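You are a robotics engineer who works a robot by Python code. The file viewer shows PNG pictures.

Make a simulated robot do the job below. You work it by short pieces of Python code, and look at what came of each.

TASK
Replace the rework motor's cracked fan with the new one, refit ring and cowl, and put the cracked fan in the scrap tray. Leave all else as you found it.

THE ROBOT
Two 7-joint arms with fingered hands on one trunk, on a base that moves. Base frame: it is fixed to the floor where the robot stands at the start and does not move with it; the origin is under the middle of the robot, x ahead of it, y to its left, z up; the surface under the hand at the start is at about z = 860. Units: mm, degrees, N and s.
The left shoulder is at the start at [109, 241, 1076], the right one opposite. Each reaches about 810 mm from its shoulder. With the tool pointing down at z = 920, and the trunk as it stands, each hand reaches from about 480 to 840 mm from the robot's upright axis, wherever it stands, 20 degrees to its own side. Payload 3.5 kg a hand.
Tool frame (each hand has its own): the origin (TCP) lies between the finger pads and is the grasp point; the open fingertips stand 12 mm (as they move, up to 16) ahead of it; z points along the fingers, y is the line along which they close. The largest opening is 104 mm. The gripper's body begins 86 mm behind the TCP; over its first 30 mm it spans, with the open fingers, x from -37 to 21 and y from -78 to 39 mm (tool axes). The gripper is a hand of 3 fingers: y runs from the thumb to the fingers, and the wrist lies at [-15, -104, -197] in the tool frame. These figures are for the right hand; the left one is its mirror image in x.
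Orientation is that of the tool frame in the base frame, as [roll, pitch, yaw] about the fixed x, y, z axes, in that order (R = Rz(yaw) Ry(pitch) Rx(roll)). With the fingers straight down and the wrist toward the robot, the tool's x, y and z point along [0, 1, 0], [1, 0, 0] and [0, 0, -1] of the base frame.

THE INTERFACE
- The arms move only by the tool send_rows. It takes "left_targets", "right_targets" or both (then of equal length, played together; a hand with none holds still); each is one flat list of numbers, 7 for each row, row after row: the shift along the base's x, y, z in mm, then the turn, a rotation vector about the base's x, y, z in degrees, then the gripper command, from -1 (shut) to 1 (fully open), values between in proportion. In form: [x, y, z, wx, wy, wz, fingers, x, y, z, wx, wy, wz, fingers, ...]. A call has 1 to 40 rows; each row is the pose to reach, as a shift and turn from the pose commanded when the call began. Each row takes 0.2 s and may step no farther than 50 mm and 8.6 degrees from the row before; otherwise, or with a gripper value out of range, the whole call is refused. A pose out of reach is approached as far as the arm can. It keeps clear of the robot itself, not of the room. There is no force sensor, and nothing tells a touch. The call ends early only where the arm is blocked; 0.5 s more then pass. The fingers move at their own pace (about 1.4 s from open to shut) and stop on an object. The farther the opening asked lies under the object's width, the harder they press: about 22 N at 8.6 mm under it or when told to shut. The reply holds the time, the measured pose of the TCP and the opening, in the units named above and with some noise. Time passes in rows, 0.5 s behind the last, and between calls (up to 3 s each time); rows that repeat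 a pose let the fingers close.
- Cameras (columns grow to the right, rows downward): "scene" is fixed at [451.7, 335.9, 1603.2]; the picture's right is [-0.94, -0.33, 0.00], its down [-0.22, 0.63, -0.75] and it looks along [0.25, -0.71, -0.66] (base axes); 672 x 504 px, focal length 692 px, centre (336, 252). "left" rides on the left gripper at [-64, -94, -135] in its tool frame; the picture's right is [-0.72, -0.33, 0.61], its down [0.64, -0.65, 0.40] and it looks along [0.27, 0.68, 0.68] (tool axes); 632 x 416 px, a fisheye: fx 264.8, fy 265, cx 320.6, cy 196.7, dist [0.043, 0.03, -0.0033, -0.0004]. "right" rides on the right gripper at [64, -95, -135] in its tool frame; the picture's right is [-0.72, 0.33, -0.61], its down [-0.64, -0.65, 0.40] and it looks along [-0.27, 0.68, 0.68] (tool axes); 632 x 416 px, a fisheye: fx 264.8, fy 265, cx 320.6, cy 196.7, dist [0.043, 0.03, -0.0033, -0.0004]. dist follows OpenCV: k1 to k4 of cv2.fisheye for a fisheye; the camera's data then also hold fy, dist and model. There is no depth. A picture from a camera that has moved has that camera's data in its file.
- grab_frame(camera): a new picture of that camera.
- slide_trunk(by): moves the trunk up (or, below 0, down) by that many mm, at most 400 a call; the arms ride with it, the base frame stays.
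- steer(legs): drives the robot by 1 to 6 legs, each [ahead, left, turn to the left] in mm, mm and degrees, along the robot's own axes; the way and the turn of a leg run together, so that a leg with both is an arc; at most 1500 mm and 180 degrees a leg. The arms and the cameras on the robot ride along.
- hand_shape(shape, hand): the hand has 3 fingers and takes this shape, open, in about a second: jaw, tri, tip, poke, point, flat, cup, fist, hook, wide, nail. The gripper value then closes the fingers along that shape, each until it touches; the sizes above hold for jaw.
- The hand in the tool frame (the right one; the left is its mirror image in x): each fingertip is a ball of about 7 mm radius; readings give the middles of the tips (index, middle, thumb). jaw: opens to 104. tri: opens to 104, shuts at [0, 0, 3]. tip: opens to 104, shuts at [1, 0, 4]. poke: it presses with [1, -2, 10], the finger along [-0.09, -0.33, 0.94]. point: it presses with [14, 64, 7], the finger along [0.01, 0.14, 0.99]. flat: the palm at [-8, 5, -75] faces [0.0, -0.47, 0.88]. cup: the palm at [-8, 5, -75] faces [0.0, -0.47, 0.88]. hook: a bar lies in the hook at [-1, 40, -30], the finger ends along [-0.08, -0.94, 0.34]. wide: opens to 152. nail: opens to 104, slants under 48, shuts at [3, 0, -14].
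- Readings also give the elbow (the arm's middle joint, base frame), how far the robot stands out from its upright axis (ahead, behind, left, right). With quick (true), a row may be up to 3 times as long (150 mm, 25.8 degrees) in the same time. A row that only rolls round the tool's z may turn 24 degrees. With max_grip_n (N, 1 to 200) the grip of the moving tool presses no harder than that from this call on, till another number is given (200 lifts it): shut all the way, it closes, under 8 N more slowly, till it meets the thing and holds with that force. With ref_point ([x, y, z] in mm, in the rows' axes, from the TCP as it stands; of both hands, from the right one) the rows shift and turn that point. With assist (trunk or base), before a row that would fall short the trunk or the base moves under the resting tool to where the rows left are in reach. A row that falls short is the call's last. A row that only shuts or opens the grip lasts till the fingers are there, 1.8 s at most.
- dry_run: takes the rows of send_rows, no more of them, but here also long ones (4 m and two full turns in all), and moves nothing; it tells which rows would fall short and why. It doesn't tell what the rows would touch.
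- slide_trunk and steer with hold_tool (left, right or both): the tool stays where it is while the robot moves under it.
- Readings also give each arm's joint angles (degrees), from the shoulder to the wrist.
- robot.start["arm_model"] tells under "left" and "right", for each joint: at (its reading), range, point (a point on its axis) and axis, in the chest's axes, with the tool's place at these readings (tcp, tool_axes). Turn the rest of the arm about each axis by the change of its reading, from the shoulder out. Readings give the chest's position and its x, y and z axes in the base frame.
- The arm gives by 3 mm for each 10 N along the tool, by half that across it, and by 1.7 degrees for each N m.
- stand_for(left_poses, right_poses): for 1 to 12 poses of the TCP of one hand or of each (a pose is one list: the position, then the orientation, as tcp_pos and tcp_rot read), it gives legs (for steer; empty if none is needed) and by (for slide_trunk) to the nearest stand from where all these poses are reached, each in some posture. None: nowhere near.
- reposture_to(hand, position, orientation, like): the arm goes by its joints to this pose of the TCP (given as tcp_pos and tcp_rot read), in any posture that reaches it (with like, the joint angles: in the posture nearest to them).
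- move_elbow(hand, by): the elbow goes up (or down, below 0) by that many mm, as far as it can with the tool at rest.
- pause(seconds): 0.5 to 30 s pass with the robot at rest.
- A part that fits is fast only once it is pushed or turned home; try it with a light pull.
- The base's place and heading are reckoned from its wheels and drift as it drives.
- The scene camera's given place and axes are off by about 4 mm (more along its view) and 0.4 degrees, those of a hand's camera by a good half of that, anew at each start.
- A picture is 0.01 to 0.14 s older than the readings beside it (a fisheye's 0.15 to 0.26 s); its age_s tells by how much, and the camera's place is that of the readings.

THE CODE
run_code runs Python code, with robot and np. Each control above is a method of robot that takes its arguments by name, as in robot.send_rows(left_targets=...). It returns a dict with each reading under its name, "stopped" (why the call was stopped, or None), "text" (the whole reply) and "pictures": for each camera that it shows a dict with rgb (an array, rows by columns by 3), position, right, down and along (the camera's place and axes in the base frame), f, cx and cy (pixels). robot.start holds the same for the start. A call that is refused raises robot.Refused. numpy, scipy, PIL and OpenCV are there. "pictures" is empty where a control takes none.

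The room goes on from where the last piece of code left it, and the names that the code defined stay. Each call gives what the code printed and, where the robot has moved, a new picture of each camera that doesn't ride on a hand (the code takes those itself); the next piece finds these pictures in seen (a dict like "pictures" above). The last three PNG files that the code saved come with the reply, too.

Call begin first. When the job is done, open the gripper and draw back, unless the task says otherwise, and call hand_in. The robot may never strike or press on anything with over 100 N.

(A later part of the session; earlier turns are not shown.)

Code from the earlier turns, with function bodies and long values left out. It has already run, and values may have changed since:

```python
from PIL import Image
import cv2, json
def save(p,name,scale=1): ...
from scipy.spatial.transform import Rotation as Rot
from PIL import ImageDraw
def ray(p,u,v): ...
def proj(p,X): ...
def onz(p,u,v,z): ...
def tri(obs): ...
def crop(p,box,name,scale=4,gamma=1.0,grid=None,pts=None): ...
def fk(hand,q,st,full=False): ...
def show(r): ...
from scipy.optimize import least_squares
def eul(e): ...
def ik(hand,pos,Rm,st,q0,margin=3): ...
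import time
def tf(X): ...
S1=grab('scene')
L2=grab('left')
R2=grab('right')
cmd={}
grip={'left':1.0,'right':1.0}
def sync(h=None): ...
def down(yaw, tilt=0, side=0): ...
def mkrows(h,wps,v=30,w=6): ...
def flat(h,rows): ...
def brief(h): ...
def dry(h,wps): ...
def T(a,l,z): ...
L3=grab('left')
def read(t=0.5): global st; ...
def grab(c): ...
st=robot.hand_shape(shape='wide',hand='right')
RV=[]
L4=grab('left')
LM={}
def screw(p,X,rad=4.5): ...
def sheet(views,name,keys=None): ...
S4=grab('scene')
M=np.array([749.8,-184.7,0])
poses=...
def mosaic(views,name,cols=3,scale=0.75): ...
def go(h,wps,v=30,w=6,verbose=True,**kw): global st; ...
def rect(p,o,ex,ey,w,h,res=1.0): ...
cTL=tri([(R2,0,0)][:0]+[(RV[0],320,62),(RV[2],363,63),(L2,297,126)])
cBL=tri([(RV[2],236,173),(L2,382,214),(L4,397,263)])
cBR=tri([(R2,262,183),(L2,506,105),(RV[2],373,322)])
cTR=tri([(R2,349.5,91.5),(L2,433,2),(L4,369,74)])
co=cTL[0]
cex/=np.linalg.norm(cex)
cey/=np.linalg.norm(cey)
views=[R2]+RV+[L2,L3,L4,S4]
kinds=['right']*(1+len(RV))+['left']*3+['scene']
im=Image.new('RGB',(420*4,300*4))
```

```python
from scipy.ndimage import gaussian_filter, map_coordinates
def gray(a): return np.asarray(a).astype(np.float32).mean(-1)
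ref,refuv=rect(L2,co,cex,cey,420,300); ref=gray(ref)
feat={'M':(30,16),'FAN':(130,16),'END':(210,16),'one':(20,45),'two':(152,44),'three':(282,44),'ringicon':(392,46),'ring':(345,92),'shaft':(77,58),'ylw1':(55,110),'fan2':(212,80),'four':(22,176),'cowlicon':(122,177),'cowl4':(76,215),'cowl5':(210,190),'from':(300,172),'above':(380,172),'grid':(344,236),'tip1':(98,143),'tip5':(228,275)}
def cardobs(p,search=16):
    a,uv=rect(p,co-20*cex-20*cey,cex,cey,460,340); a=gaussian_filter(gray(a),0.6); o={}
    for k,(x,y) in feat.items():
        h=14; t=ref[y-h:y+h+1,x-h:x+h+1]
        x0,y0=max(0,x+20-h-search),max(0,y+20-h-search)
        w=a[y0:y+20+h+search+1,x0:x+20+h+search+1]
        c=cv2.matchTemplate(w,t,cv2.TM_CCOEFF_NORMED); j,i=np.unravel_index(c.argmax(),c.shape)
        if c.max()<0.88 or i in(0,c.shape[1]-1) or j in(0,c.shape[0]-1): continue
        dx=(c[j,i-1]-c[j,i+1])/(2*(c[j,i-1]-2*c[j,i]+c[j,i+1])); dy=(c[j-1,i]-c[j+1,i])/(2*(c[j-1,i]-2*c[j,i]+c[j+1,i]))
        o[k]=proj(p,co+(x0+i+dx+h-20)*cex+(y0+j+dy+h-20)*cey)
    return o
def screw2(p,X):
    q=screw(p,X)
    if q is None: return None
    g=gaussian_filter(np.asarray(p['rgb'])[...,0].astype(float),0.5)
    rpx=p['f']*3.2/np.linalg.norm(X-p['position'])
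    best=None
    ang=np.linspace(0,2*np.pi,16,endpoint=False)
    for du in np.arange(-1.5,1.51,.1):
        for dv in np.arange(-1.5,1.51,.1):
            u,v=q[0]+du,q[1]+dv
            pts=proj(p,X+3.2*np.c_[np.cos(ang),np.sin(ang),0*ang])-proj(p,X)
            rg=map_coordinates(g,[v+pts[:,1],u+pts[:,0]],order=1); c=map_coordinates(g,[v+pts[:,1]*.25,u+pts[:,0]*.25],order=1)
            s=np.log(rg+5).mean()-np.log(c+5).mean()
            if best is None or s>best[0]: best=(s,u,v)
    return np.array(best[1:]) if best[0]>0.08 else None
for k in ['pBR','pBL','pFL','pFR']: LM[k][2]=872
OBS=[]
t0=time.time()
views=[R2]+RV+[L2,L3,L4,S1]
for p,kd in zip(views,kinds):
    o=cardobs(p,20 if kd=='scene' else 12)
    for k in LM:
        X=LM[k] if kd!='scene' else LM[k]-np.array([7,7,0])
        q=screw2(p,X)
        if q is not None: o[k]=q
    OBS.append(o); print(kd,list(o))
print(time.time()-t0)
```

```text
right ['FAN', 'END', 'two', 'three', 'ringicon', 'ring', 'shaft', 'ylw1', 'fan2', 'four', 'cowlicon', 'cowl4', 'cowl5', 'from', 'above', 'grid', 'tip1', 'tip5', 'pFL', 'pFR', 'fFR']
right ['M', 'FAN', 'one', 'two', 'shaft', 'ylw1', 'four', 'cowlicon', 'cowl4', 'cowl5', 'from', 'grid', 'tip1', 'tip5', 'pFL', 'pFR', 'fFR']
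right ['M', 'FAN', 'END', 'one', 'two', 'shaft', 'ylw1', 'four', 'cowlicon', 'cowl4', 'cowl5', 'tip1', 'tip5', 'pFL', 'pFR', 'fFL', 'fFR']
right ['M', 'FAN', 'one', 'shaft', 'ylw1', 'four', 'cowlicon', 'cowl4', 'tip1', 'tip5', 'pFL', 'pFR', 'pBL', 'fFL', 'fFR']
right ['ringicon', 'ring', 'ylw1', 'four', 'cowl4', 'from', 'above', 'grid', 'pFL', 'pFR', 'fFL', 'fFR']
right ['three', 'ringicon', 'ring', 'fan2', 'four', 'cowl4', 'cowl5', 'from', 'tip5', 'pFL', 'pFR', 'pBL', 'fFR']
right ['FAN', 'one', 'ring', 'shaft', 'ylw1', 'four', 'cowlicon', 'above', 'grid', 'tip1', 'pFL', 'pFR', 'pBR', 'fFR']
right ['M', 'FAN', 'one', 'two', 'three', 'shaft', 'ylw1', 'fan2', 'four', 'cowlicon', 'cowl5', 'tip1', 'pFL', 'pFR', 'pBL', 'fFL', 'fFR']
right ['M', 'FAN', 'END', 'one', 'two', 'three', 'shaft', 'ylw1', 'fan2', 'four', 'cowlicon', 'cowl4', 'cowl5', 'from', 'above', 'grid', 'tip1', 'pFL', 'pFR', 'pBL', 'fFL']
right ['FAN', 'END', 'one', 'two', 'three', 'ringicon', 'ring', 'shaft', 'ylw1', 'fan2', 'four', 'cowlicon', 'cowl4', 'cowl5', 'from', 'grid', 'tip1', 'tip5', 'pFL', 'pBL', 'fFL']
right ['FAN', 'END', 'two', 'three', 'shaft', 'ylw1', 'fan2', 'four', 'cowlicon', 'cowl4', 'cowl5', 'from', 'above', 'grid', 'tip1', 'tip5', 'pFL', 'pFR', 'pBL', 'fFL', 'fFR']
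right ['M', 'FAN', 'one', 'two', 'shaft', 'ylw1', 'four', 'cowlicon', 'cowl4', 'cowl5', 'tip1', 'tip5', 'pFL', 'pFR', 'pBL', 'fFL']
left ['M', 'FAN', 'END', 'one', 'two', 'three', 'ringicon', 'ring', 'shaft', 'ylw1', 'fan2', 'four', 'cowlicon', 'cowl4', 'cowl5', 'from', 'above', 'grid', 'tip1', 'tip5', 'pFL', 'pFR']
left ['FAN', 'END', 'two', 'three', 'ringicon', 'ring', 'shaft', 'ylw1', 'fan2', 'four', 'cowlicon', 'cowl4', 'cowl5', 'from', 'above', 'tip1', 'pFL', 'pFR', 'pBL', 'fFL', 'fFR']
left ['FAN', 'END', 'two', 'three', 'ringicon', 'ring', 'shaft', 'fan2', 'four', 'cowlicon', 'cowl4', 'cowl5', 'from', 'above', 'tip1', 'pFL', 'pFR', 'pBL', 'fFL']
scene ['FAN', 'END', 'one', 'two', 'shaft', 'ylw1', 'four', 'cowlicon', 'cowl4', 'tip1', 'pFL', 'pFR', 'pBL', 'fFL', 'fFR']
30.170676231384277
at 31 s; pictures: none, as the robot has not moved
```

```python
def corr(p,c):
    q=dict(p); B=np.array([p['right'],p['down'],p['along']],float).T
    U,_,Vt=np.linalg.svd(B); B=U@Vt
    q['position']=np.array(p['position'],float)+B@c[:3]
    B2=B@Rot.from_rotvec(np.radians(c[3:6])).as_matrix()
    q['right'],q['down'],q['along']=B2.T
    return q
def BA(views,kinds,OBS,X0,pv=(0.3,0.05)):
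    keys=[k for k in X0 if sum(k in o for o in OBS)>=3]
    nk=len(keys); nv=len(views); ci={'right':0,'left':1,'scene':2}
    def f(x):
        C=x[:18].reshape(3,6); X=x[18:18+3*nk].reshape(nk,3); V=x[18+3*nk:].reshape(nv,6); r=[]
        for i,(p,kd,o) in enumerate(zip(views,kinds,OBS)):
            q=corr(p,C[ci[kd]]+V[i]); idx=[j for j,k in enumerate(keys) if k in o]
            r.append(((proj(q,X[idx])-np.array([o[keys[j]] for j in idx]))/0.3).ravel())
        r=np.concatenate(r); rr=np.sign(r)*np.sqrt(2*np.log1p(r*r/2))
        pr=np.r_[C[0]/[2,2,2,.25,.25,.25],C[1]/[2,2,2,.25,.25,.25],C[2]/[30,30,30,2,2,2],(V/np.array([pv[0]]*3+[pv[1]]*3)).ravel()]
        f.r=r
        return np.r_[rr,pr]
    x0=np.r_[np.zeros(18),np.concatenate([X0[k] for k in keys]),np.zeros(6*nv)]
    s=least_squares(f,x0,max_nfev=40,x_scale='jac'); f(s.x)
    print('median px',np.median(np.abs(f.r))*.3,'90%',np.percentile(np.abs(f.r),90)*.3)
    x=s.x; return {k:x[6*i:6*i+6] for k,i in ci.items()},dict(zip(keys,x[18:18+3*nk].reshape(nk,3))),x[18+3*nk:].reshape(nv,6)
X0=dict(LM); X0.update({k:co+x*cex+y*cey for k,(x,y) in feat.items()})
t0=time.time()
CAL,X1,V=BA(views,kinds,OBS,X0)
print(CAL); print(V)
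for k in LM: print(k,X1.get(k),tf(X1[k]))
print(time.time()-t0)
```

```text
median px 0.06296045467763633 90% 0.18753014997000433
{'right': array([ 1.85,  0.85, -2.73,  0.02,  0.29, -0.06]), 'left': array([-0.85, -0.3 , -5.52, -0.32,  0.06,  0.01]), 'scene': array([-3.53,  8.3 ,  6.22,  0.53, -0.54, -0.79])}
[[-0.18  0.06 -0.19  0.04 -0.06 -0.08]
 [ 0.12 -0.14  0.1   0.01  0.04  0.04]
 [-0.37  0.03 -0.11 -0.01 -0.09 -0.  ]
 [-0.05  0.08 -0.1  -0.02 -0.01 -0.01]
 [ 0.2   0.24  0.   -0.01  0.   -0.06]
 [ 0.04 -0.08  0.07  0.04 -0.01 -0.02]
 [ 0.08  0.04 -0.05 -0.04  0.04  0.03]
 [-0.01 -0.11 -0.24 -0.01  0.03  0.06]
 [ 0.37  0.03  0.25 -0.02  0.08  0.03]
 [-0.04 -0.2  -0.23  0.05  0.    0.01]
 [ 0.02 -0.46 -0.03  0.08  0.01  0.04]
 [-0.14  0.52  0.47 -0.11 -0.03 -0.03]
 [ 0.03 -0.08  0.13  0.03 -0.   -0.  ]
 [-0.38  0.2   0.09 -0.13 -0.1   0.  ]
 [ 0.33 -0.12 -0.35  0.09  0.1  -0.  ]
 [-0.    0.    0.    0.   -0.   -0.  ]]
pFL [713.66 -87.03 875.25] [694.3  186.65 875.25]
pFR [ 656.98 -236.46  874.93] [697.72  26.86 874.93]
pBL [ 844.31 -136.71  875.32] [834.05 189.53 875.32]
Traceback (most recent call last):
  File "code16", line 29, in <module>
    for k in LM: print(k,X1.get(k),tf(X1[k]))
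                                      ~~^^^
KeyError: 'pBR'
at 31 s; pictures: none, as the robot has not moved
```

```python
def fix(p,kd,v=None):
    q=corr(p,CAL[kd]+(v if v is not None else 0)); return q
FV=[fix(p,k,v) for p,k,v in zip(views,kinds,V)]
def top(p,c,half=70,res=0.25):
    # top view: image right = -y, image down = -x
    o=np.array([c[0]+half,c[1]+half,c[2]],float)
    return rect(p,o,np.array([0,-1.,0]),np.array([-1.,0,0]),2*half,2*half,res)[0]
def edgepts(p,c,r,sign,ang=None,span=2.5,chan=None,minstep=3,Rm=None):
    g=np.asarray(p['rgb']).astype(float); g=g.mean(-1) if chan is None else g@np.array(chan)
    ang=np.radians(np.arange(0,360,6) if ang is None else ang); out=[]
    ss=np.arange(-span,span+.01,0.1); Rm=np.eye(3) if Rm is None else Rm
    for a in ang:
        d=Rm@np.array([np.cos(a),np.sin(a),0]); X=np.array(c)+(r+ss)[:,None]*d; uv=proj(p,X)
        if uv.min()<1 or uv[:,0].max()>g.shape[1]-2 or uv[:,1].max()>g.shape[0]-2: continue
        u0,v0=int(uv[:,0].min())-4,int(uv[:,1].min())-4; u0=max(u0,0); v0=max(v0,0)
        sub=g[v0:int(uv[:,1].max())+6,u0:int(uv[:,0].max())+6]
        prof=map_coordinates(sub,[uv[:,1]-v0,uv[:,0]-u0],order=3,mode='nearest'); gr=np.gradient(prof)*sign*10
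        i=gr.argmax()
        if 1<i<len(ss)-2 and gr[i]>minstep: out.append(uv[i])
    return np.array(out)
def fitcirc(sets,c0,r0,fixz=False,fixr=False):
    RS=[]
    for p,pts in sets:
        if len(pts): RS.append((np.array(p['position']),np.array([ray(p,u,v)[1] for u,v in pts])))
    def f(x):
        z=c0[2] if fixz else x[2]; r=r0 if fixr else x[3]; out=[]
        for o,D in RS:
            X=o+D*((z-o[2])/D[:,2])[:,None]; out.append(np.hypot(X[:,0]-x[0],X[:,1]-x[1])-r)
        return np.r_[np.concatenate(out),(x[2]-c0[2])*1e-3,(x[3]-r0)*1e-3]
    s=least_squares(f,np.r_[c0,r0],loss='cauchy',f_scale=0.25)
    return s.x,float(np.median(np.abs(s.fun))),len(s.fun)-2
c=np.array([749.8,-184.7,1049.5])
im=Image.new('RGB',(400*4,400*2))
for i,j in enumerate([2,3,4,6,7,8,10,15]):
    im.paste(Image.fromarray(top(FV[j],c,70,0.35)),((i%4)*400,(i//4)*400))
im.save('a.png')
x=np.r_[c,13.5]
for it in range(3):
    x,e,n=fitcirc([(FV[j],edgepts(FV[j],x[:3],x[3],-1,span=2.5)) for j in range(1,12)],x[:3],x[3]); print(x,e,n)
```

```text
[ 750.56 -186.37 1049.83   13.56] 0.32277277148032724 478
[ 750.61 -186.53 1050.04   13.65] 0.4048724372409831 574
[ 750.63 -186.55 1050.05   13.68] 0.4070436959338366 577
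at 31 s; pictures: a.png
```

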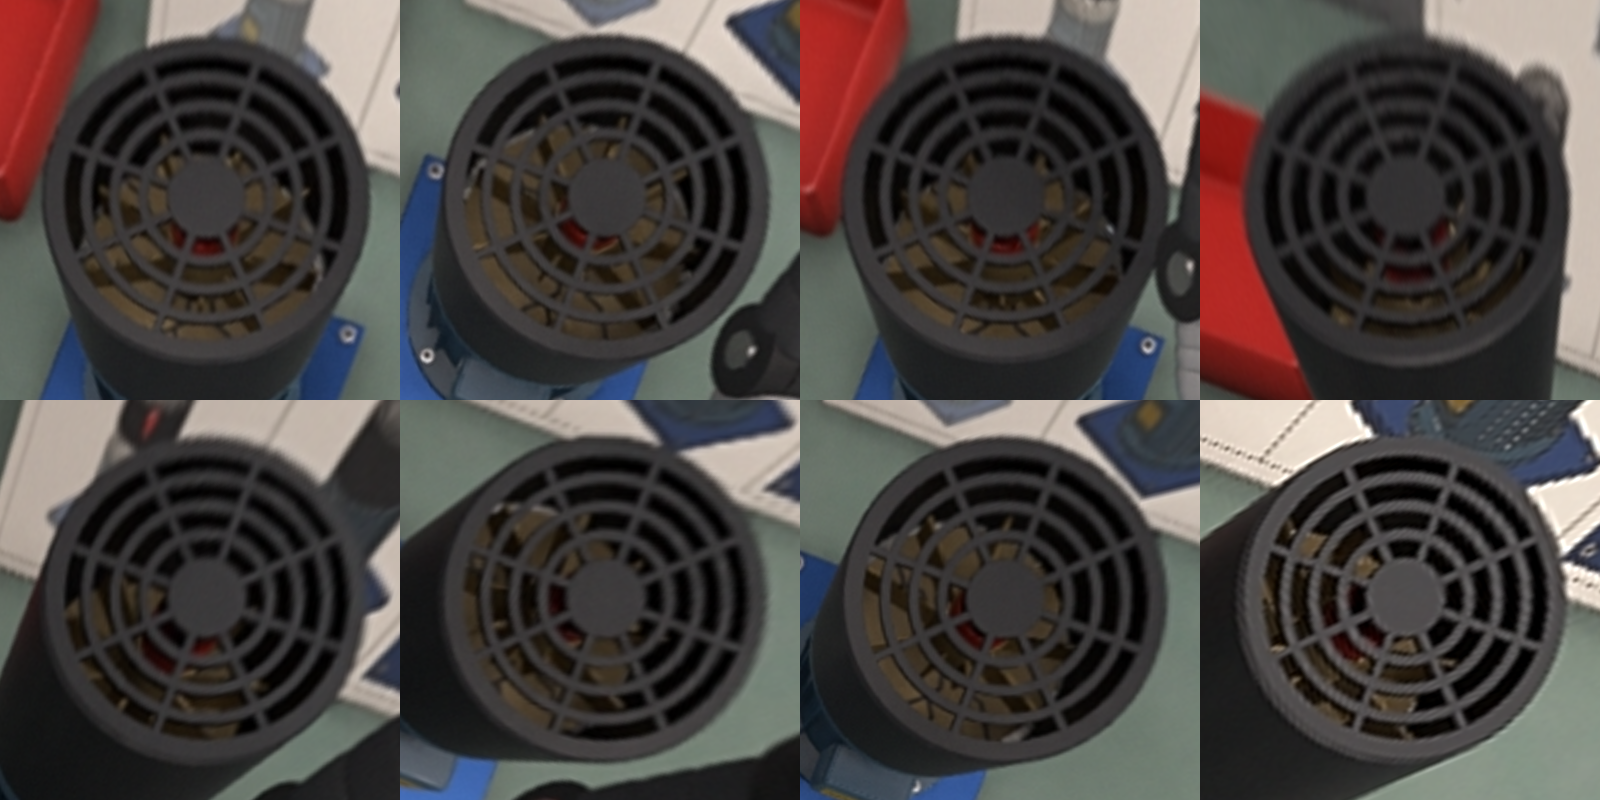

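```python
M=np.array([750.6,-186.6,0])
def Z(z): return np.array([0,0,z],float)
def settle(h,pos,Rm,n=2,tol=0.35,v=30):
    # bring the measured pose onto the wanted one, in free air
    pos=np.array(pos,float)
    for i in range(n+1):
        e=pos-np.array(st[h+'_tcp_pos']); dR=Rm@eul(st[h+'_tcp_rot']).T
        er=np.degrees(np.linalg.norm(Rot.from_matrix(dR).as_rotvec()))
        if (np.linalg.norm(e)<tol and er<0.2) or i==n: break
        go(h,[(cmd[h][0]+e,dR@cmd[h][1])],v=v,verbose=False)
    print(h,'at',st[h+'_tcp_pos'],st[h+'_tcp_rot'],'off',-e,'gap',st[h+'_finger_gap'])
RC=down(85)
go('right',[(M+Z(1090),RC)]); settle('right',M+Z(1090),RC)
go('right',[(cmd['right'][0]+Z(-58),None)],v=15); settle('right',M+Z(1032),RC)
def look(ls=2,lbox=None,rbox=None,gam=0.8):
    global Lc,Rc_,Sc
    Lc=fix(grab('left'),'left'); Rc_=fix(grab('right'),'right'); Sc=fix(grab('scene'),'scene')
    lb=lbox or (0,0,632,416); rb=rbox or (0,0,632,416)
    crop(Lc,lb,'L.png',1100/max(lb[2]-lb[0],lb[3]-lb[1]),gamma=gam,grid=20); crop(Rc_,rb,'R.png',1100/max(rb[2]-rb[0],rb[3]-rb[1]),gamma=gam,grid=20)
look(lbox=(340,0,600,220))
print(st['right_joint angles'],st['right_fingertips'])
```

```text
NOTE ["right joints allow a turn about the tool's z of: [100.0, -30.0]"]
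right pos [751.6, -187.4, 1089.7] rot [179.9, 0.4, 85.2] gap 152.0 err [ 1.  -0.8 -0.3] [-0.4 -0.1  0.2] stop None
NOTE ["right joints allow a turn about the tool's z of: [100.0, -30.0]"]
NOTE ["right joints allow a turn about the tool's z of: [100.0, -30.0]"]
right at [751.2, -186.5, 1090.3] [179.9, 0.1, 85.1] off [0.6 0.1 0.3] gap 152.0
NOTE ["right joints allow a turn about the tool's z of: [110.0, -30.0]"]
right pos [753.2, -186.7, 1032.5] rot [179.9, 0.2, 85.1] gap 152.0 err [ 3.3  0.3 -1.3] [-0.3  0.   0. ] stop None
NOTE ["right joints allow a turn about the tool's z of: [110.0, -30.0]"]
NOTE ["right joints allow a turn about the tool's z of: [110.0, -30.0]"]
right at [748.5, -187.4, 1033.1] [-179.8, -0.3, 85.3] off [-2.1 -0.8  1.1] gap 152.0
[109.1, 24.6, -93.6, 95.4, -111.6, 69.2, -119.7] [[6.5, 82.1, -14.6], [-11.2, 82.8, -13.6], [0.5, -83.8, -14.9]]
at 35 s; pictures: scene, L.png, R.png
```

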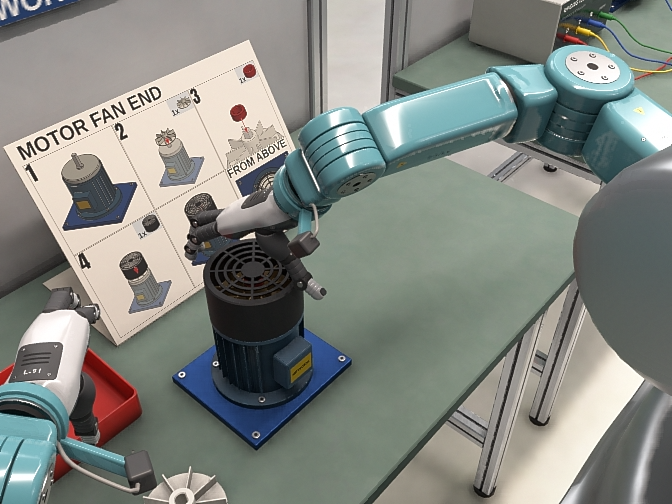

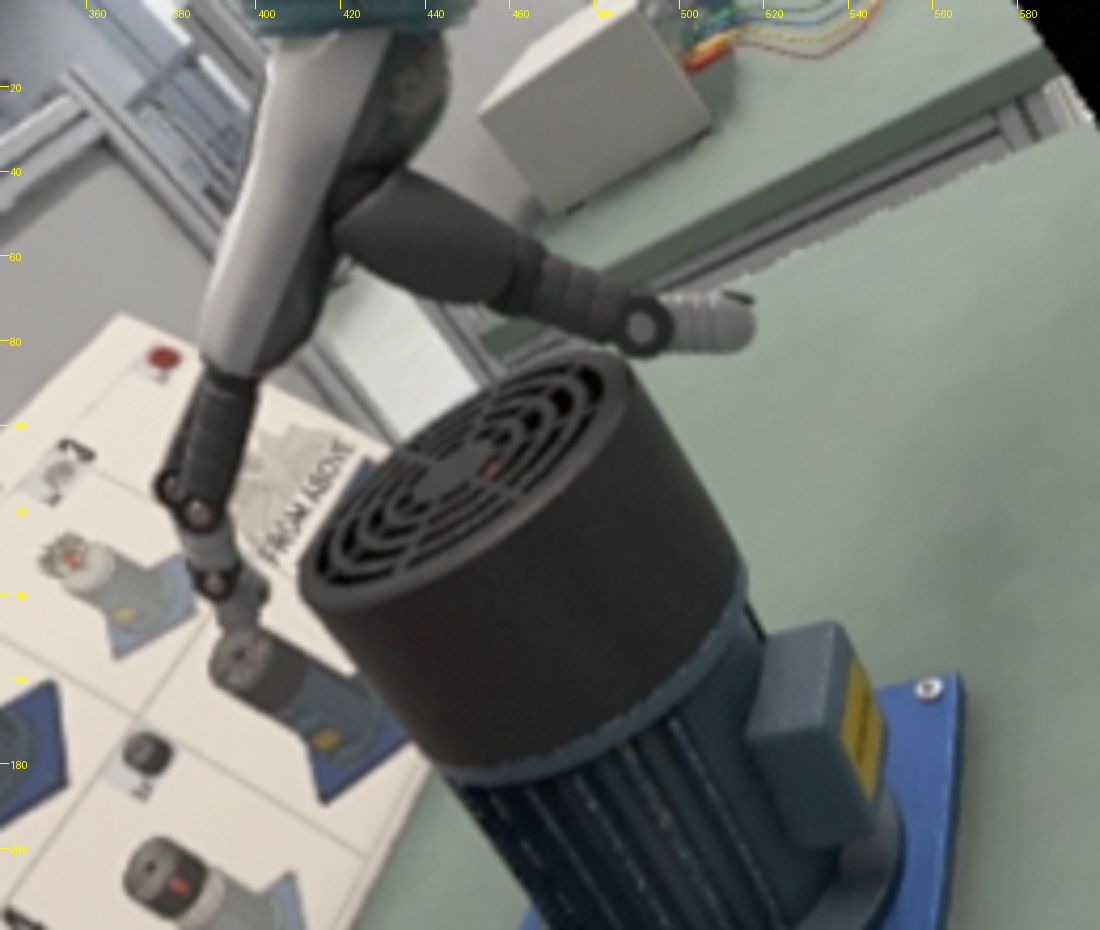

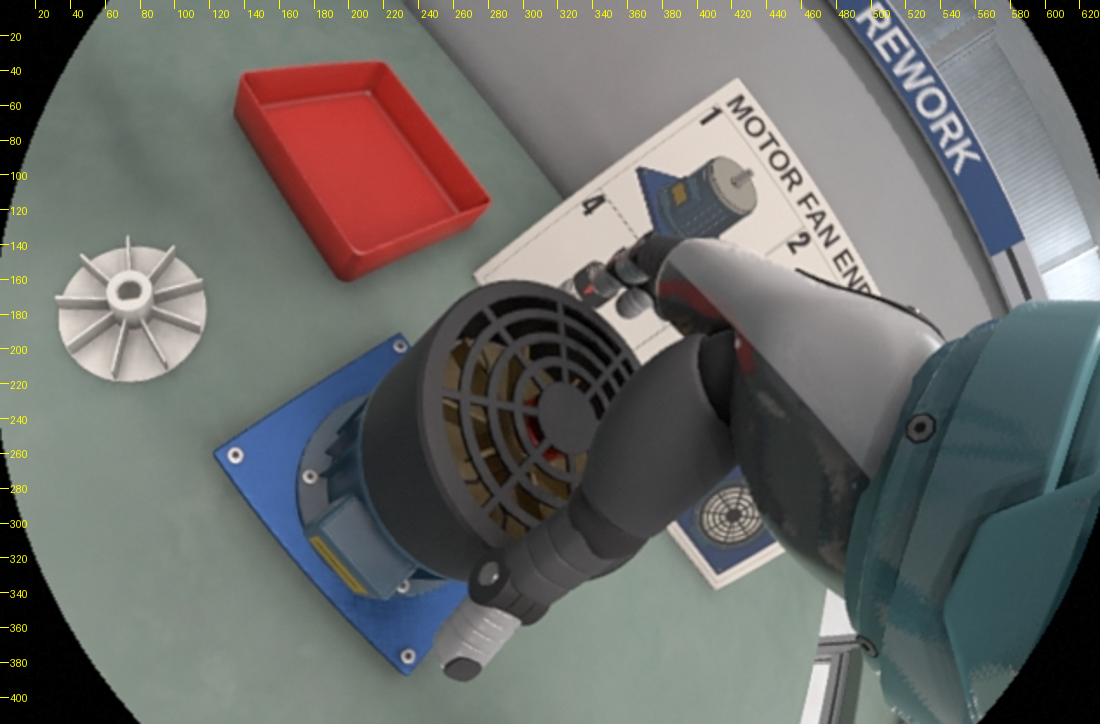

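```python
def go(h,wps,v=30,w=6,verbose=True,**kw):
    global st
    rows=mkrows(h,wps,v,w)
    while rows:
        part,rows=rows[:40],rows[40:]
        st=robot.send_rows(**{h+'_targets':flat(h,part)},**kw)
        grip[h]=part[-1][2]
        extra=[l for l in st['text'].split('\n') if l.strip() and not l.startswith(('time_s','left_','right_','trunk travel','robot x','stands out','chest ')) and 'joints allow a turn' not in l]
        if extra: print('NOTE',extra)
        if st['stopped'] or 'short' in st['text']:
            print('STOPPED',st['stopped']); brief(h); sync(h); return False
        cmd[h]=[part[-1][0].copy(),part[-1][1].copy()]
    if verbose: brief(h)
    return True
def rel(h,d,v=10,**kw): return go(h,[(cmd[h][0]+np.array(d,float),None)],v=v,**kw)
def setgrip(h,g,n=1,**kw): return go(h,[(None,None,g)]*n,**kw)
def sideview(p,c,name=None,half=(90,70),res=0.2,gam=0.8,up=np.array([0,0,1.]),ticks=True):
    # upright perspective view centred on c; scale res mm/px at c
    c=np.array(c,float); d=c-p['position']; d/=np.linalg.norm(d); ex=np.cross(d,up); ex/=np.linalg.norm(ex); ey=np.cross(d,ex)
    a,_=rect(p,c-half[0]*ex-half[1]*ey,ex,ey,2*half[0],2*half[1],res)
    im=Image.fromarray((255*(a/255.)**gam).astype(np.uint8))
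    def to(X):
        X=np.asarray(X,float); r=X-p['position']; t=((c-p['position'])@d)/(r@d); Y=p['position']+r*np.asarray(t)[...,None]-c
        return np.stack([(Y@ex+half[0])/res,(Y@ey+half[1])/res],-1)
    im.to=to
    def back(x,y): return proj(p,c+(x*res-half[0])*ex+(y*res-half[1])*ey)
    im.back=back
    if name: im.save(name)
    return im
print(cmd['right'][0])
read(); brief('right')
rel('right',[0,0,6]); read(1); brief('right')
setgrip('right',0.68); print(st['right_fingertips'])
look(lbox=(340,0,600,220))
sideview(Lc,M+Z(1060),'L.png',(110,90))
```

```text
[ 747.6 -186.5 1033. ]
right pos [748.4, -187.2, 1033.0] rot [-179.8, -0.3, 85.3] gap 152.0 err [ 0.8 -0.7  0. ] [-0.2  0.1  0.4] stop None
right pos [749.6, -186.7, 1039.6] rot [-179.8, -0.3, 85.3] gap 152.0 err [ 2.  -0.2  0.6] [-0.2  0.1  0.4] stop None
right pos [749.7, -186.9, 1039.9] rot [-179.8, -0.3, 85.3] gap 152.0 err [ 2.1 -0.4  0.9] [-0.2  0.1  0.4] stop None
right pos [749.6, -186.8, 1039.9] rot [-179.8, -0.3, 85.3] gap 127.5 err [ 2.  -0.3  0.9] [-0.2  0.1  0.4] stop None
[[6.4, 71.1, -5.1], [-11.2, 71.2, -3.4], [0.3, -70.8, -5.0]]
at 39 s; pictures: scene, R.png, L.png
```

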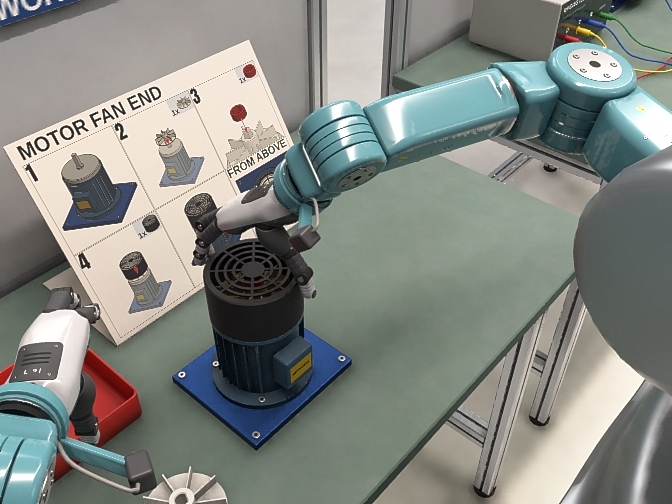

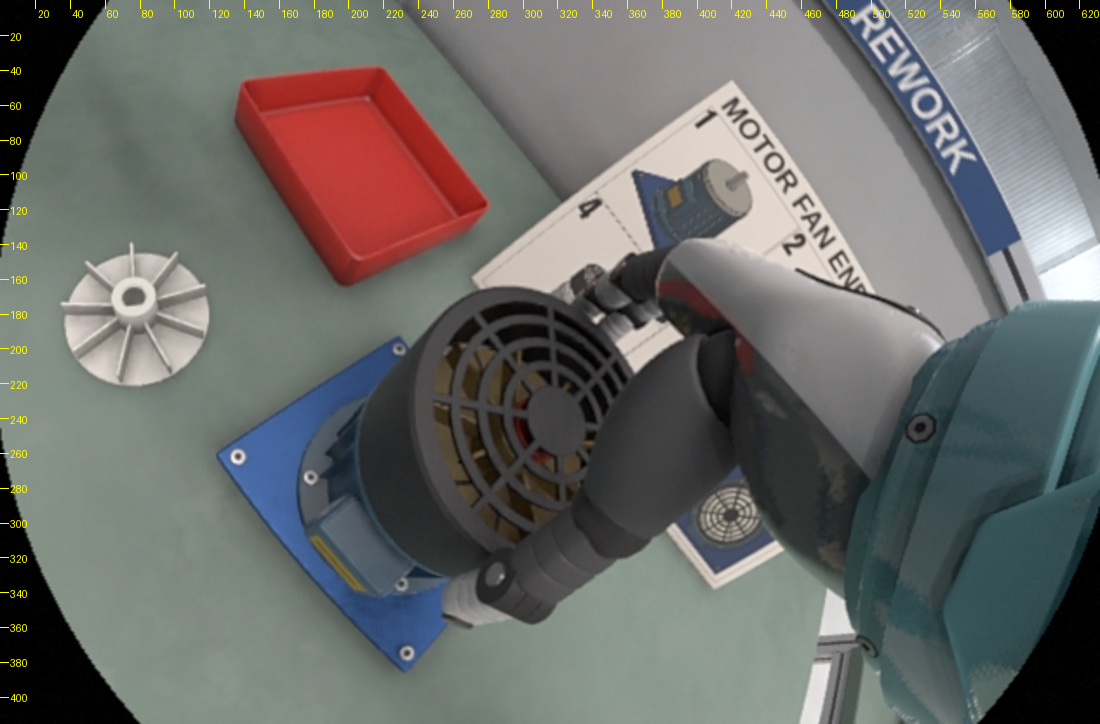

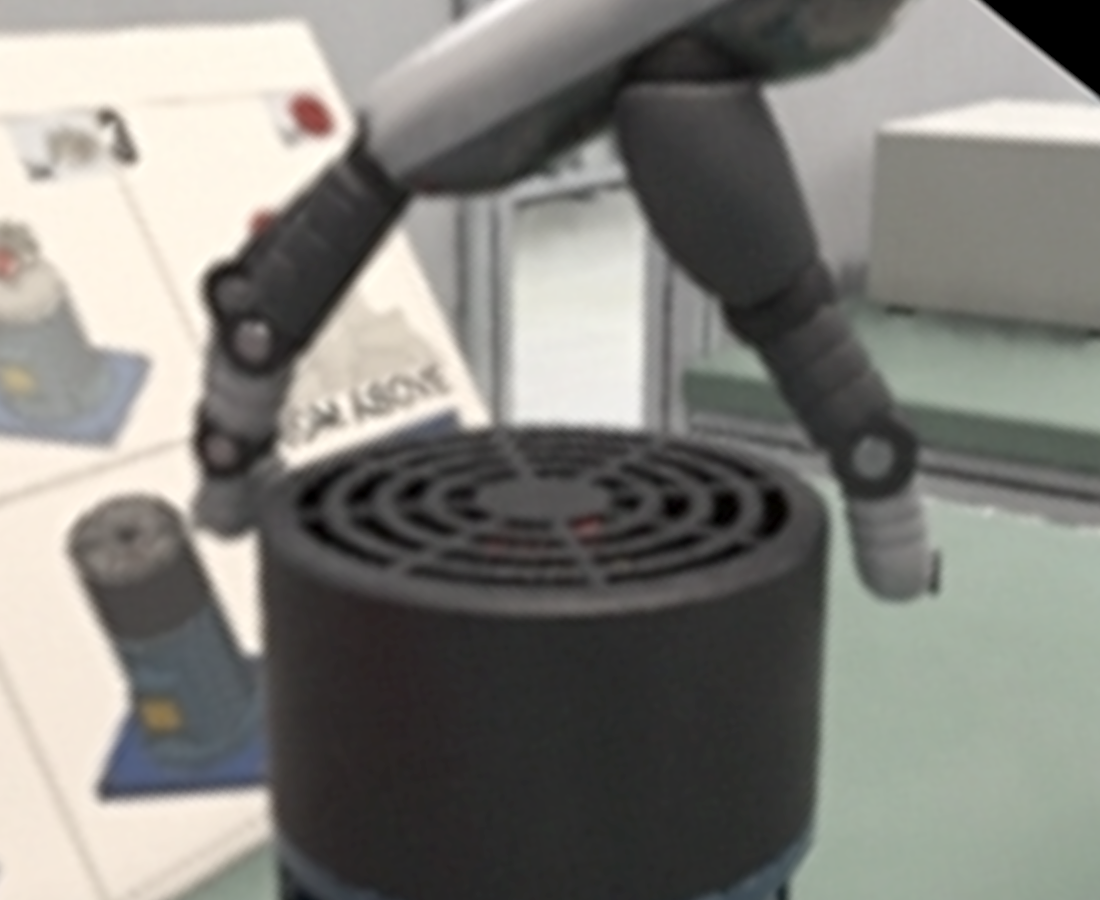

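```python
rel('right',[0.7,0.2,-4])
setgrip('right',-1); print(st['right_fingertips']); read(); brief('right')
COWL_GRIP=dict(pos=np.array(st['right_tcp_pos']),rot=st['right_tcp_rot'],cmd=[x.copy() for x in cmd['right']])
Lg=fix(grab('left'),'left'); Rg=fix(grab('right'),'right')
a=sideview(Lg,M+Z(1030),None,(90,70),0.25)
for i in range(4):
    rel('right',[0,0,2],v=2); print(st['right_fingertips'])
look()
b=sideview(Lc,M+Z(1030),None,(90,70),0.25)
def side_by_side(ims,name):
    im=Image.new('RGB',(sum(i.width for i in ims),max(i.height for i in ims))); x=0
    for i in ims: im.paste(i,(x,0)); x+=i.width
    im.save(name)
side_by_side([a,b],'L.png')
```

```text
right pos [750.2, -185.5, 1035.6] rot [-179.8, -0.3, 85.3] gap 127.9 err [1.9 0.8 0.6] [-0.2  0.1  0.4] stop None
right pos [750.3, -185.5, 1035.3] rot [-179.8, -0.3, 85.3] gap 115.7 err [2.  0.8 0.3] [-0.2  0.1  0.4] stop None
[[6.0, 65.0, -1.2], [-11.1, 63.4, 2.2], [0.0, -62.6, -1.2]]
right pos [750.4, -185.5, 1035.5] rot [179.8, -0.3, 85.3] gap 114.5 err [2.1 0.8 0.5] [-0.2 -0.3  0.4] stop None
right pos [749.3, -185.5, 1038.0] rot [-179.8, -0.3, 85.4] gap 112.9 err [1.  0.8 1. ] [-0.2  0.1  0.5] stop None
[[6.1, 65.0, -1.2], [-11.4, 62.8, 1.9], [-0.3, -60.2, -0.5]]
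right pos [748.9, -185.4, 1037.9] rot [-179.6, -0.2, 85.1] gap 112.6 err [ 0.6  0.9 -1.1] [-0.3  0.3  0.2] stop None
[[6.1, 65.0, -1.2], [-10.6, 63.5, 2.9], [-0.3, -60.2, -0.5]]
right pos [748.5, -185.6, 1038.0] rot [-179.3, -0.3, 85.0] gap 112.9 err [ 0.2  0.7 -3. ] [-0.1  0.6  0.1] stop None
[[6.8, 64.6, -0.1], [-10.6, 63.5, 2.9], [-0.2, -60.1, 0.1]]
right pos [748.3, -185.9, 1042.5] rot [-179.6, -0.2, 84.9] gap 112.8 err [-0.   0.4 -0.5] [-0.3  0.3  0. ] stop None
[[6.1, 65.8, -1.5], [-10.6, 63.5, 2.9], [-0.2, -60.1, 0.1]]
at 44 s; pictures: scene, R.png, L.png
```

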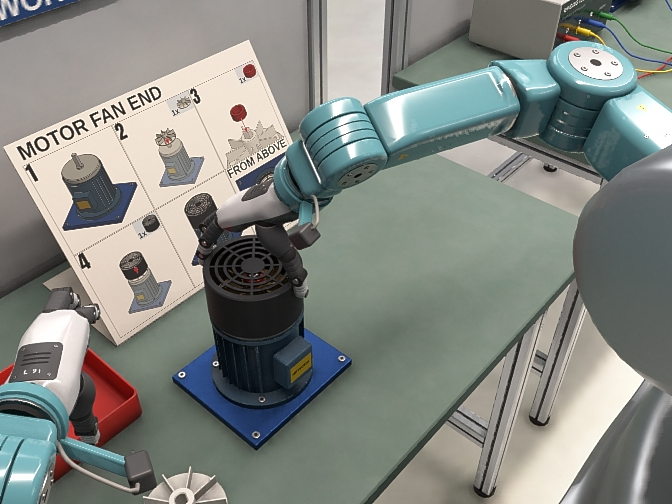

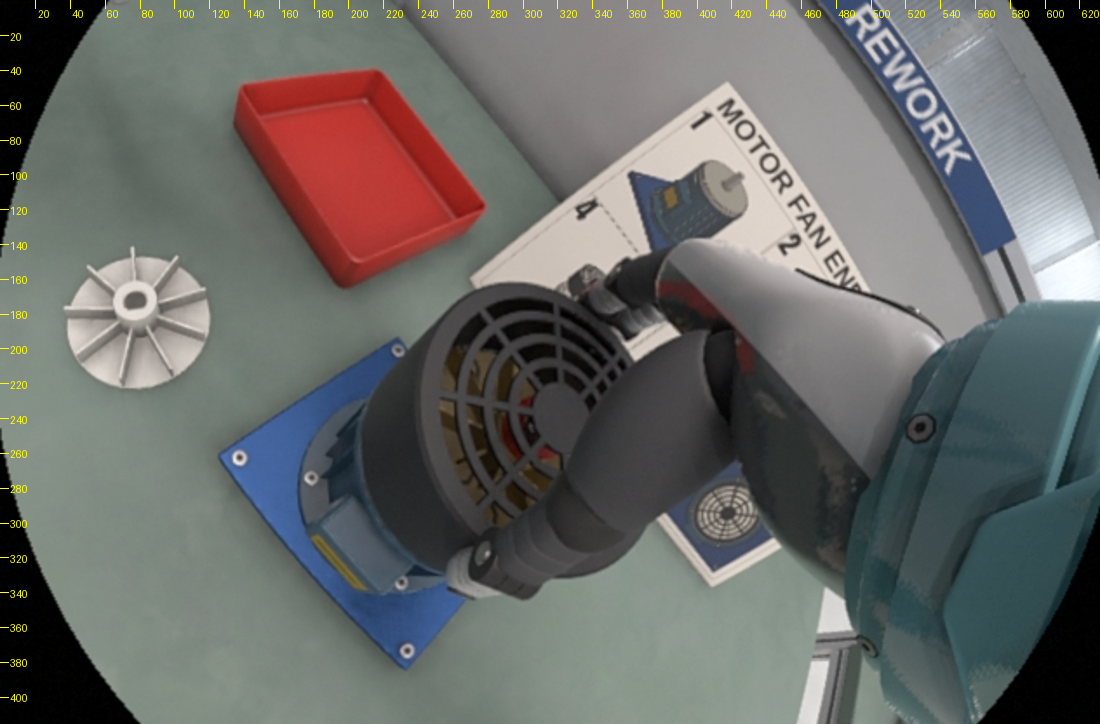

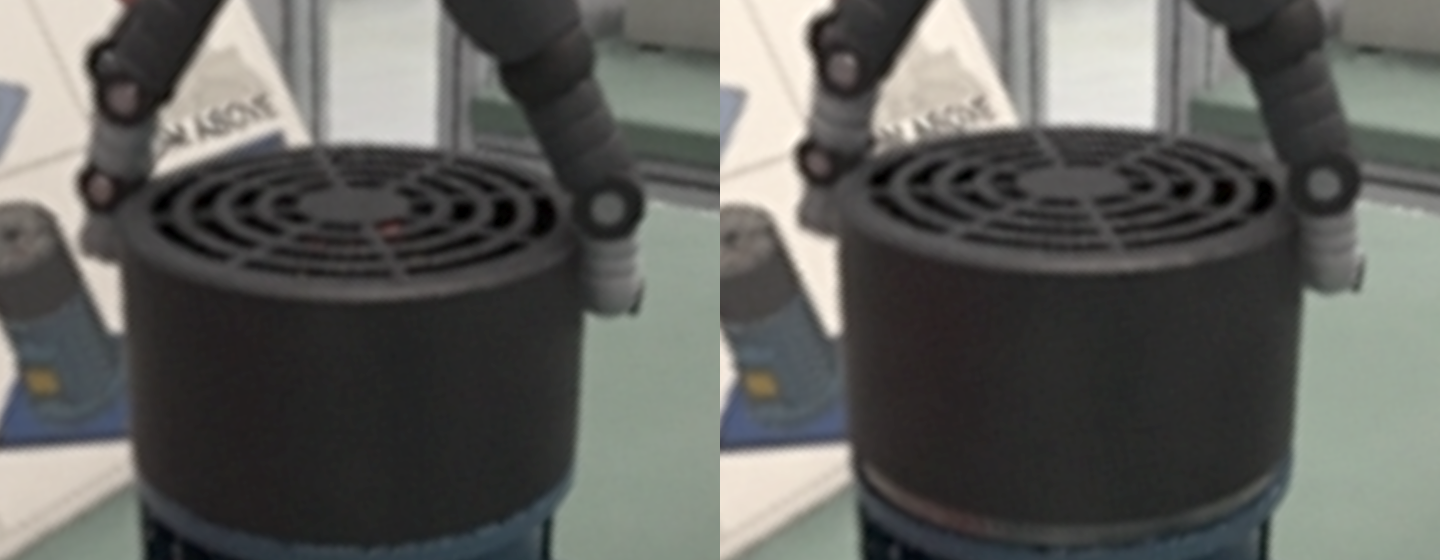

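```python
for dz in (8,12,20,25,20):
    rel('right',[0,0,dz],v=5)
look()
sideview(Lc,M+Z(1060),'L.png',(100,100),0.2)
print(st['right_joint angles'])
```

```text
right pos [748.4, -186.0, 1050.3] rot [-179.6, -0.2, 84.9] gap 112.3 err [ 0.1  0.3 -0.7] [-0.3  0.3  0. ] stop None
right pos [749.0, -186.4, 1063.1] rot [-179.7, -0.2, 84.9] gap 112.3 err [ 0.7 -0.1  0.1] [-0.3  0.2  0. ] stop None
right pos [748.7, -186.7, 1084.5] rot [-179.6, -0.2, 84.9] gap 112.2 err [ 0.4 -0.4  1.5] [-0.3  0.3  0. ] stop None
right pos [749.3, -186.3, 1109.4] rot [-179.7, -0.5, 84.8] gap 112.0 err [ 1.  -0.   1.4] [ 0.   0.2 -0.1] stop None
right pos [748.6, -184.8, 1128.3] rot [-179.7, -0.3, 84.8] gap 112.1 err [0.3 1.5 0.3] [-0.2  0.2 -0.1] stop None
[117.4, 22.3, -87.5, 88.6, -101.5, 76.8, -126.7]
at 49 s; pictures: scene, R.png, L.png
```

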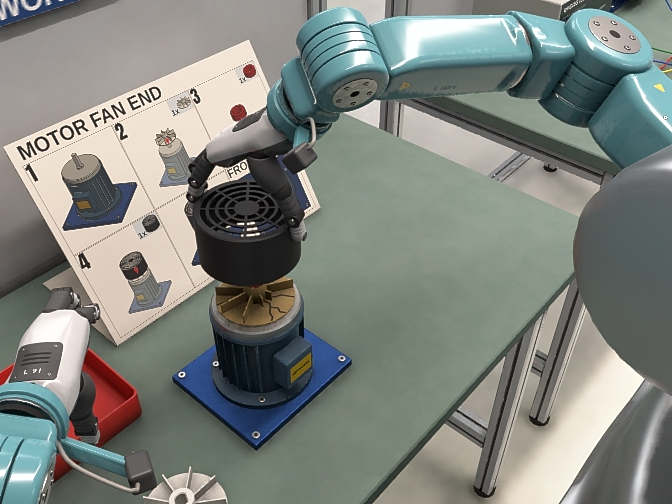

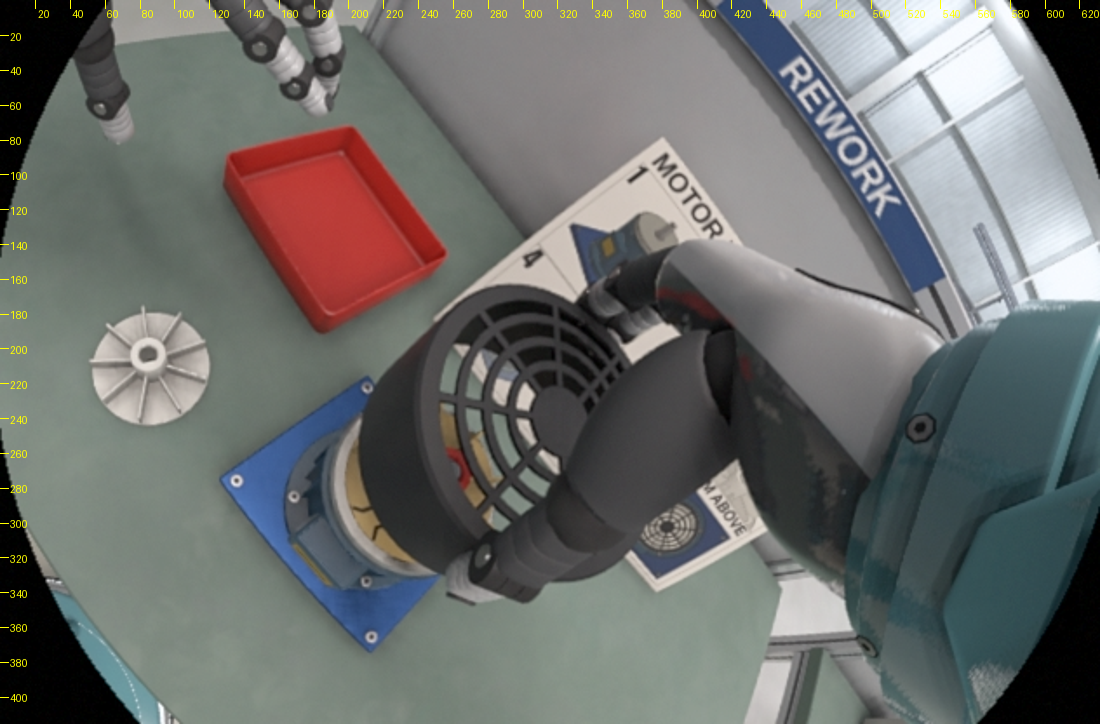

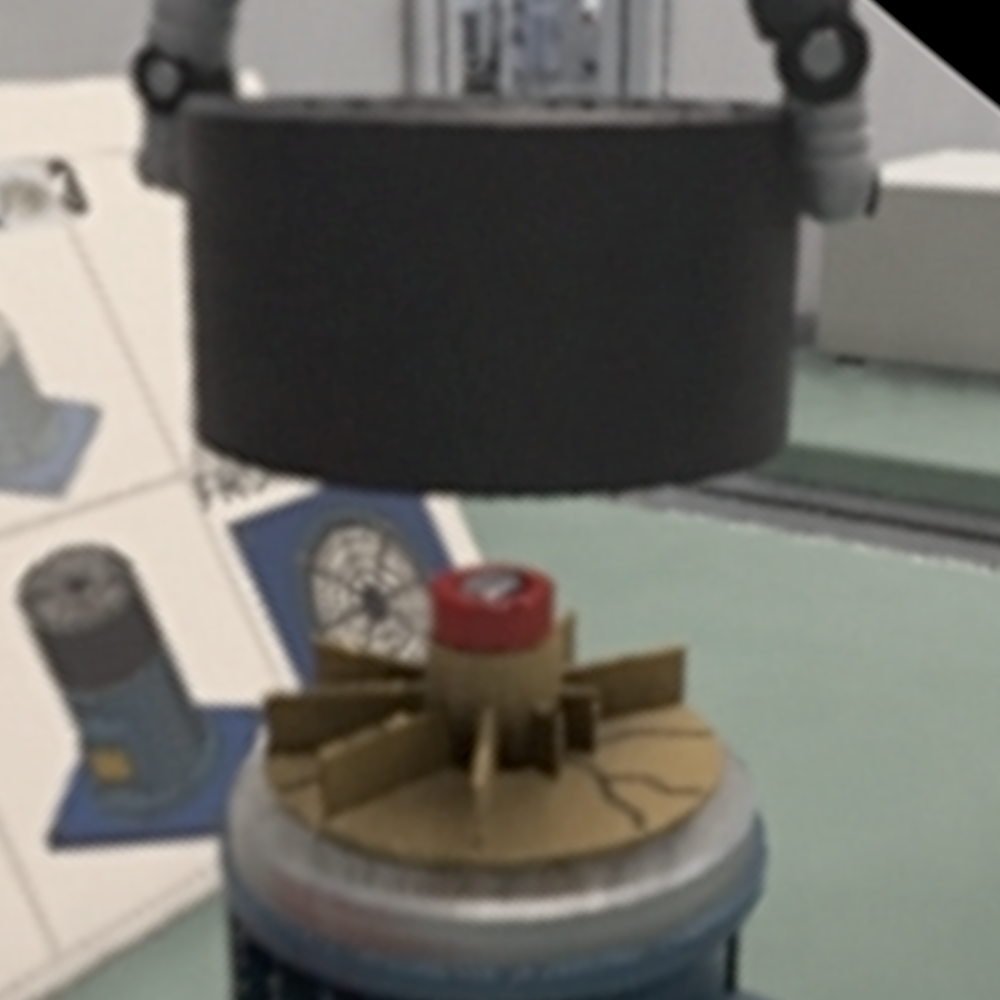

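```python
CP=T(725,-200,0)
wps=[(T(745,-120,1128),down(80)),(CP+Z(1080),down(78)),(CP+Z(940),down(78))]
dry('right',wps)
go('right',wps,v=25)
for i in range(3): rel('right',[0,0,-7],v=5)
look()
print(st['right_joint angles'],st['chest position'])
```

```text
every row is in reach
right fingertips at the last pose, as now bent (base frame): [[661.0, -464.0, 941.0], [657.0, -480.0, 937.0], [537.0, -444.0, 940.0]]
right pos [598.3, -454.7, 938.9] rot [-179.5, 0.4, 78.2] gap 111.1 err [ 1.01  2.33 -1.1 ] [-0.3  0.6  0.2] stop None
right pos [598.1, -456.9, 932.9] rot [-179.9, 0.3, 78.3] gap 111.1 err [ 0.81  0.13 -0.1 ] [-0.3  0.2  0.3] stop None
right pos [598.3, -456.2, 925.5] rot [-179.9, 0.3, 78.3] gap 111.1 err [ 1.01  0.83 -0.5 ] [-0.3  0.2  0.3] stop None
right pos [598.7, -455.8, 918.5] rot [-180.0, 0.3, 78.3] gap 111.0 err [ 1.41  1.23 -0.5 ] [-0.3  0.1  0.3] stop None
[96.3, 72.7, -99.4, 109.1, -116.7, 47.9, -142.1] [282.5, 38.7, 1181.5]
at 56 s; pictures: scene, L.png, R.png
```

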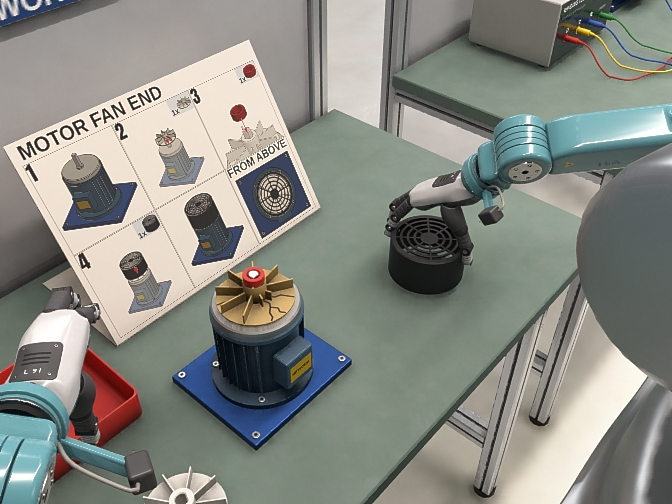

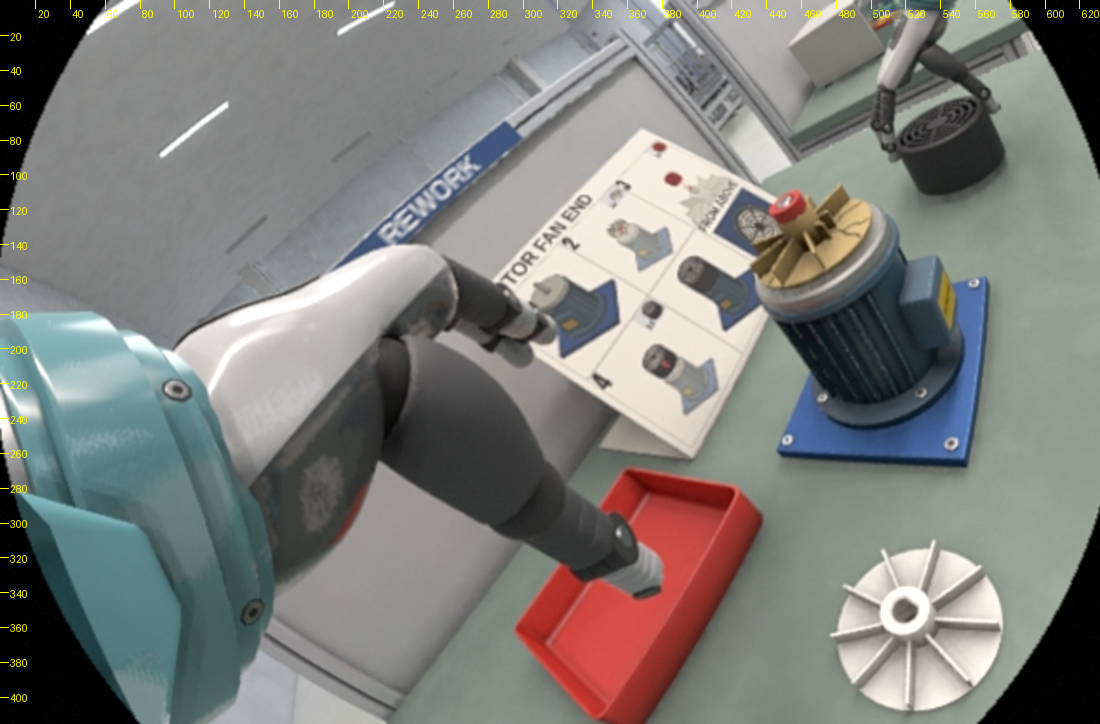

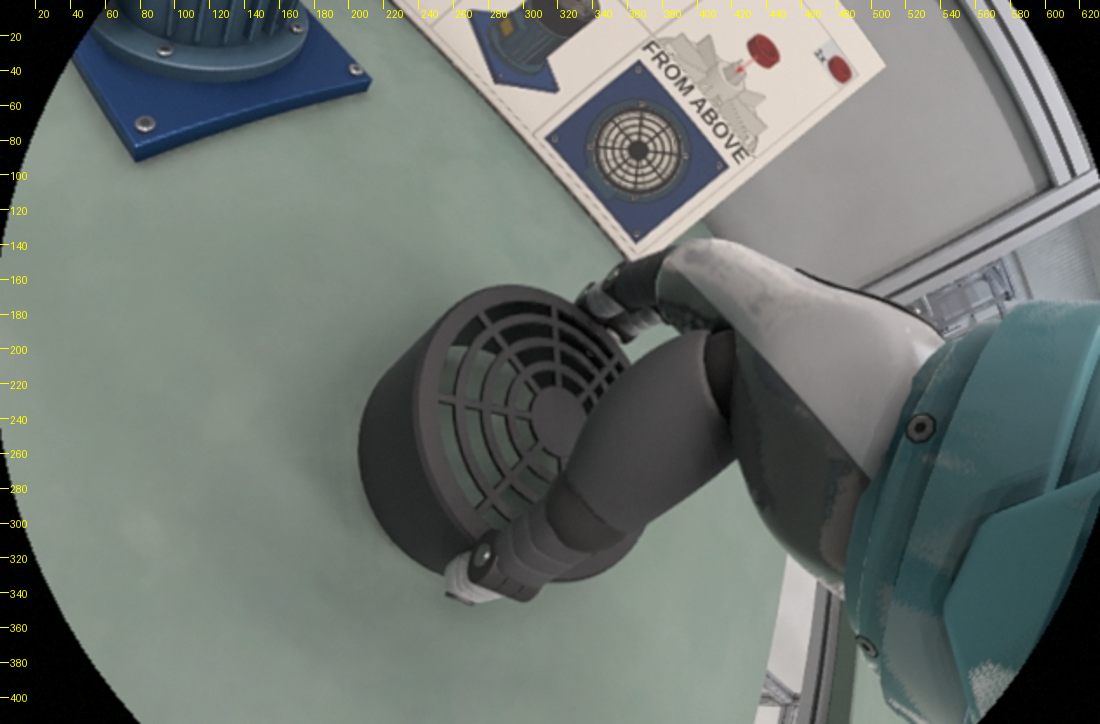

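```python
def P_(h): return np.array(st[h+'_tcp_pos'],float)
def descend(h,step=2,nmax=10,thr=1.6,verbose=True):
    e0=P_(h)[2]-cmd[h][0][2]
    for i in range(nmax):
        if not rel(h,[0,0,-step],v=step,verbose=False): return False
        e=P_(h)[2]-cmd[h][0][2]-e0
        if verbose: print('  z',st[h+'_tcp_pos'],st[h+'_tcp_rot'],'lag %.1f'%e,'gap',st[h+'_finger_gap'])
        if e>thr: return True
    return False
print(descend('right',2,8,2.0))
look()
```

```text
z [597.7, -455.8, 916.5] [-179.9, 0.3, 78.3] lag 0.0 gap 111.0
  z [598.6, -456.5, 915.5] [-179.9, 0.3, 78.3] lag 1.0 gap 111.0
  z [598.2, -455.9, 911.0] [-179.9, 0.3, 78.3] lag -1.5 gap 111.0
  z [597.7, -456.5, 911.0] [-179.9, 0.3, 78.3] lag 0.5 gap 111.0
  z [599.7, -455.5, 910.5] [-180.0, 0.3, 78.3] lag 2.0 gap 111.0
  z [599.8, -455.5, 910.2] [-179.9, 0.3, 78.3] lag 3.7 gap 111.0
True
at 60 s; pictures: scene, L.png, R.png
```

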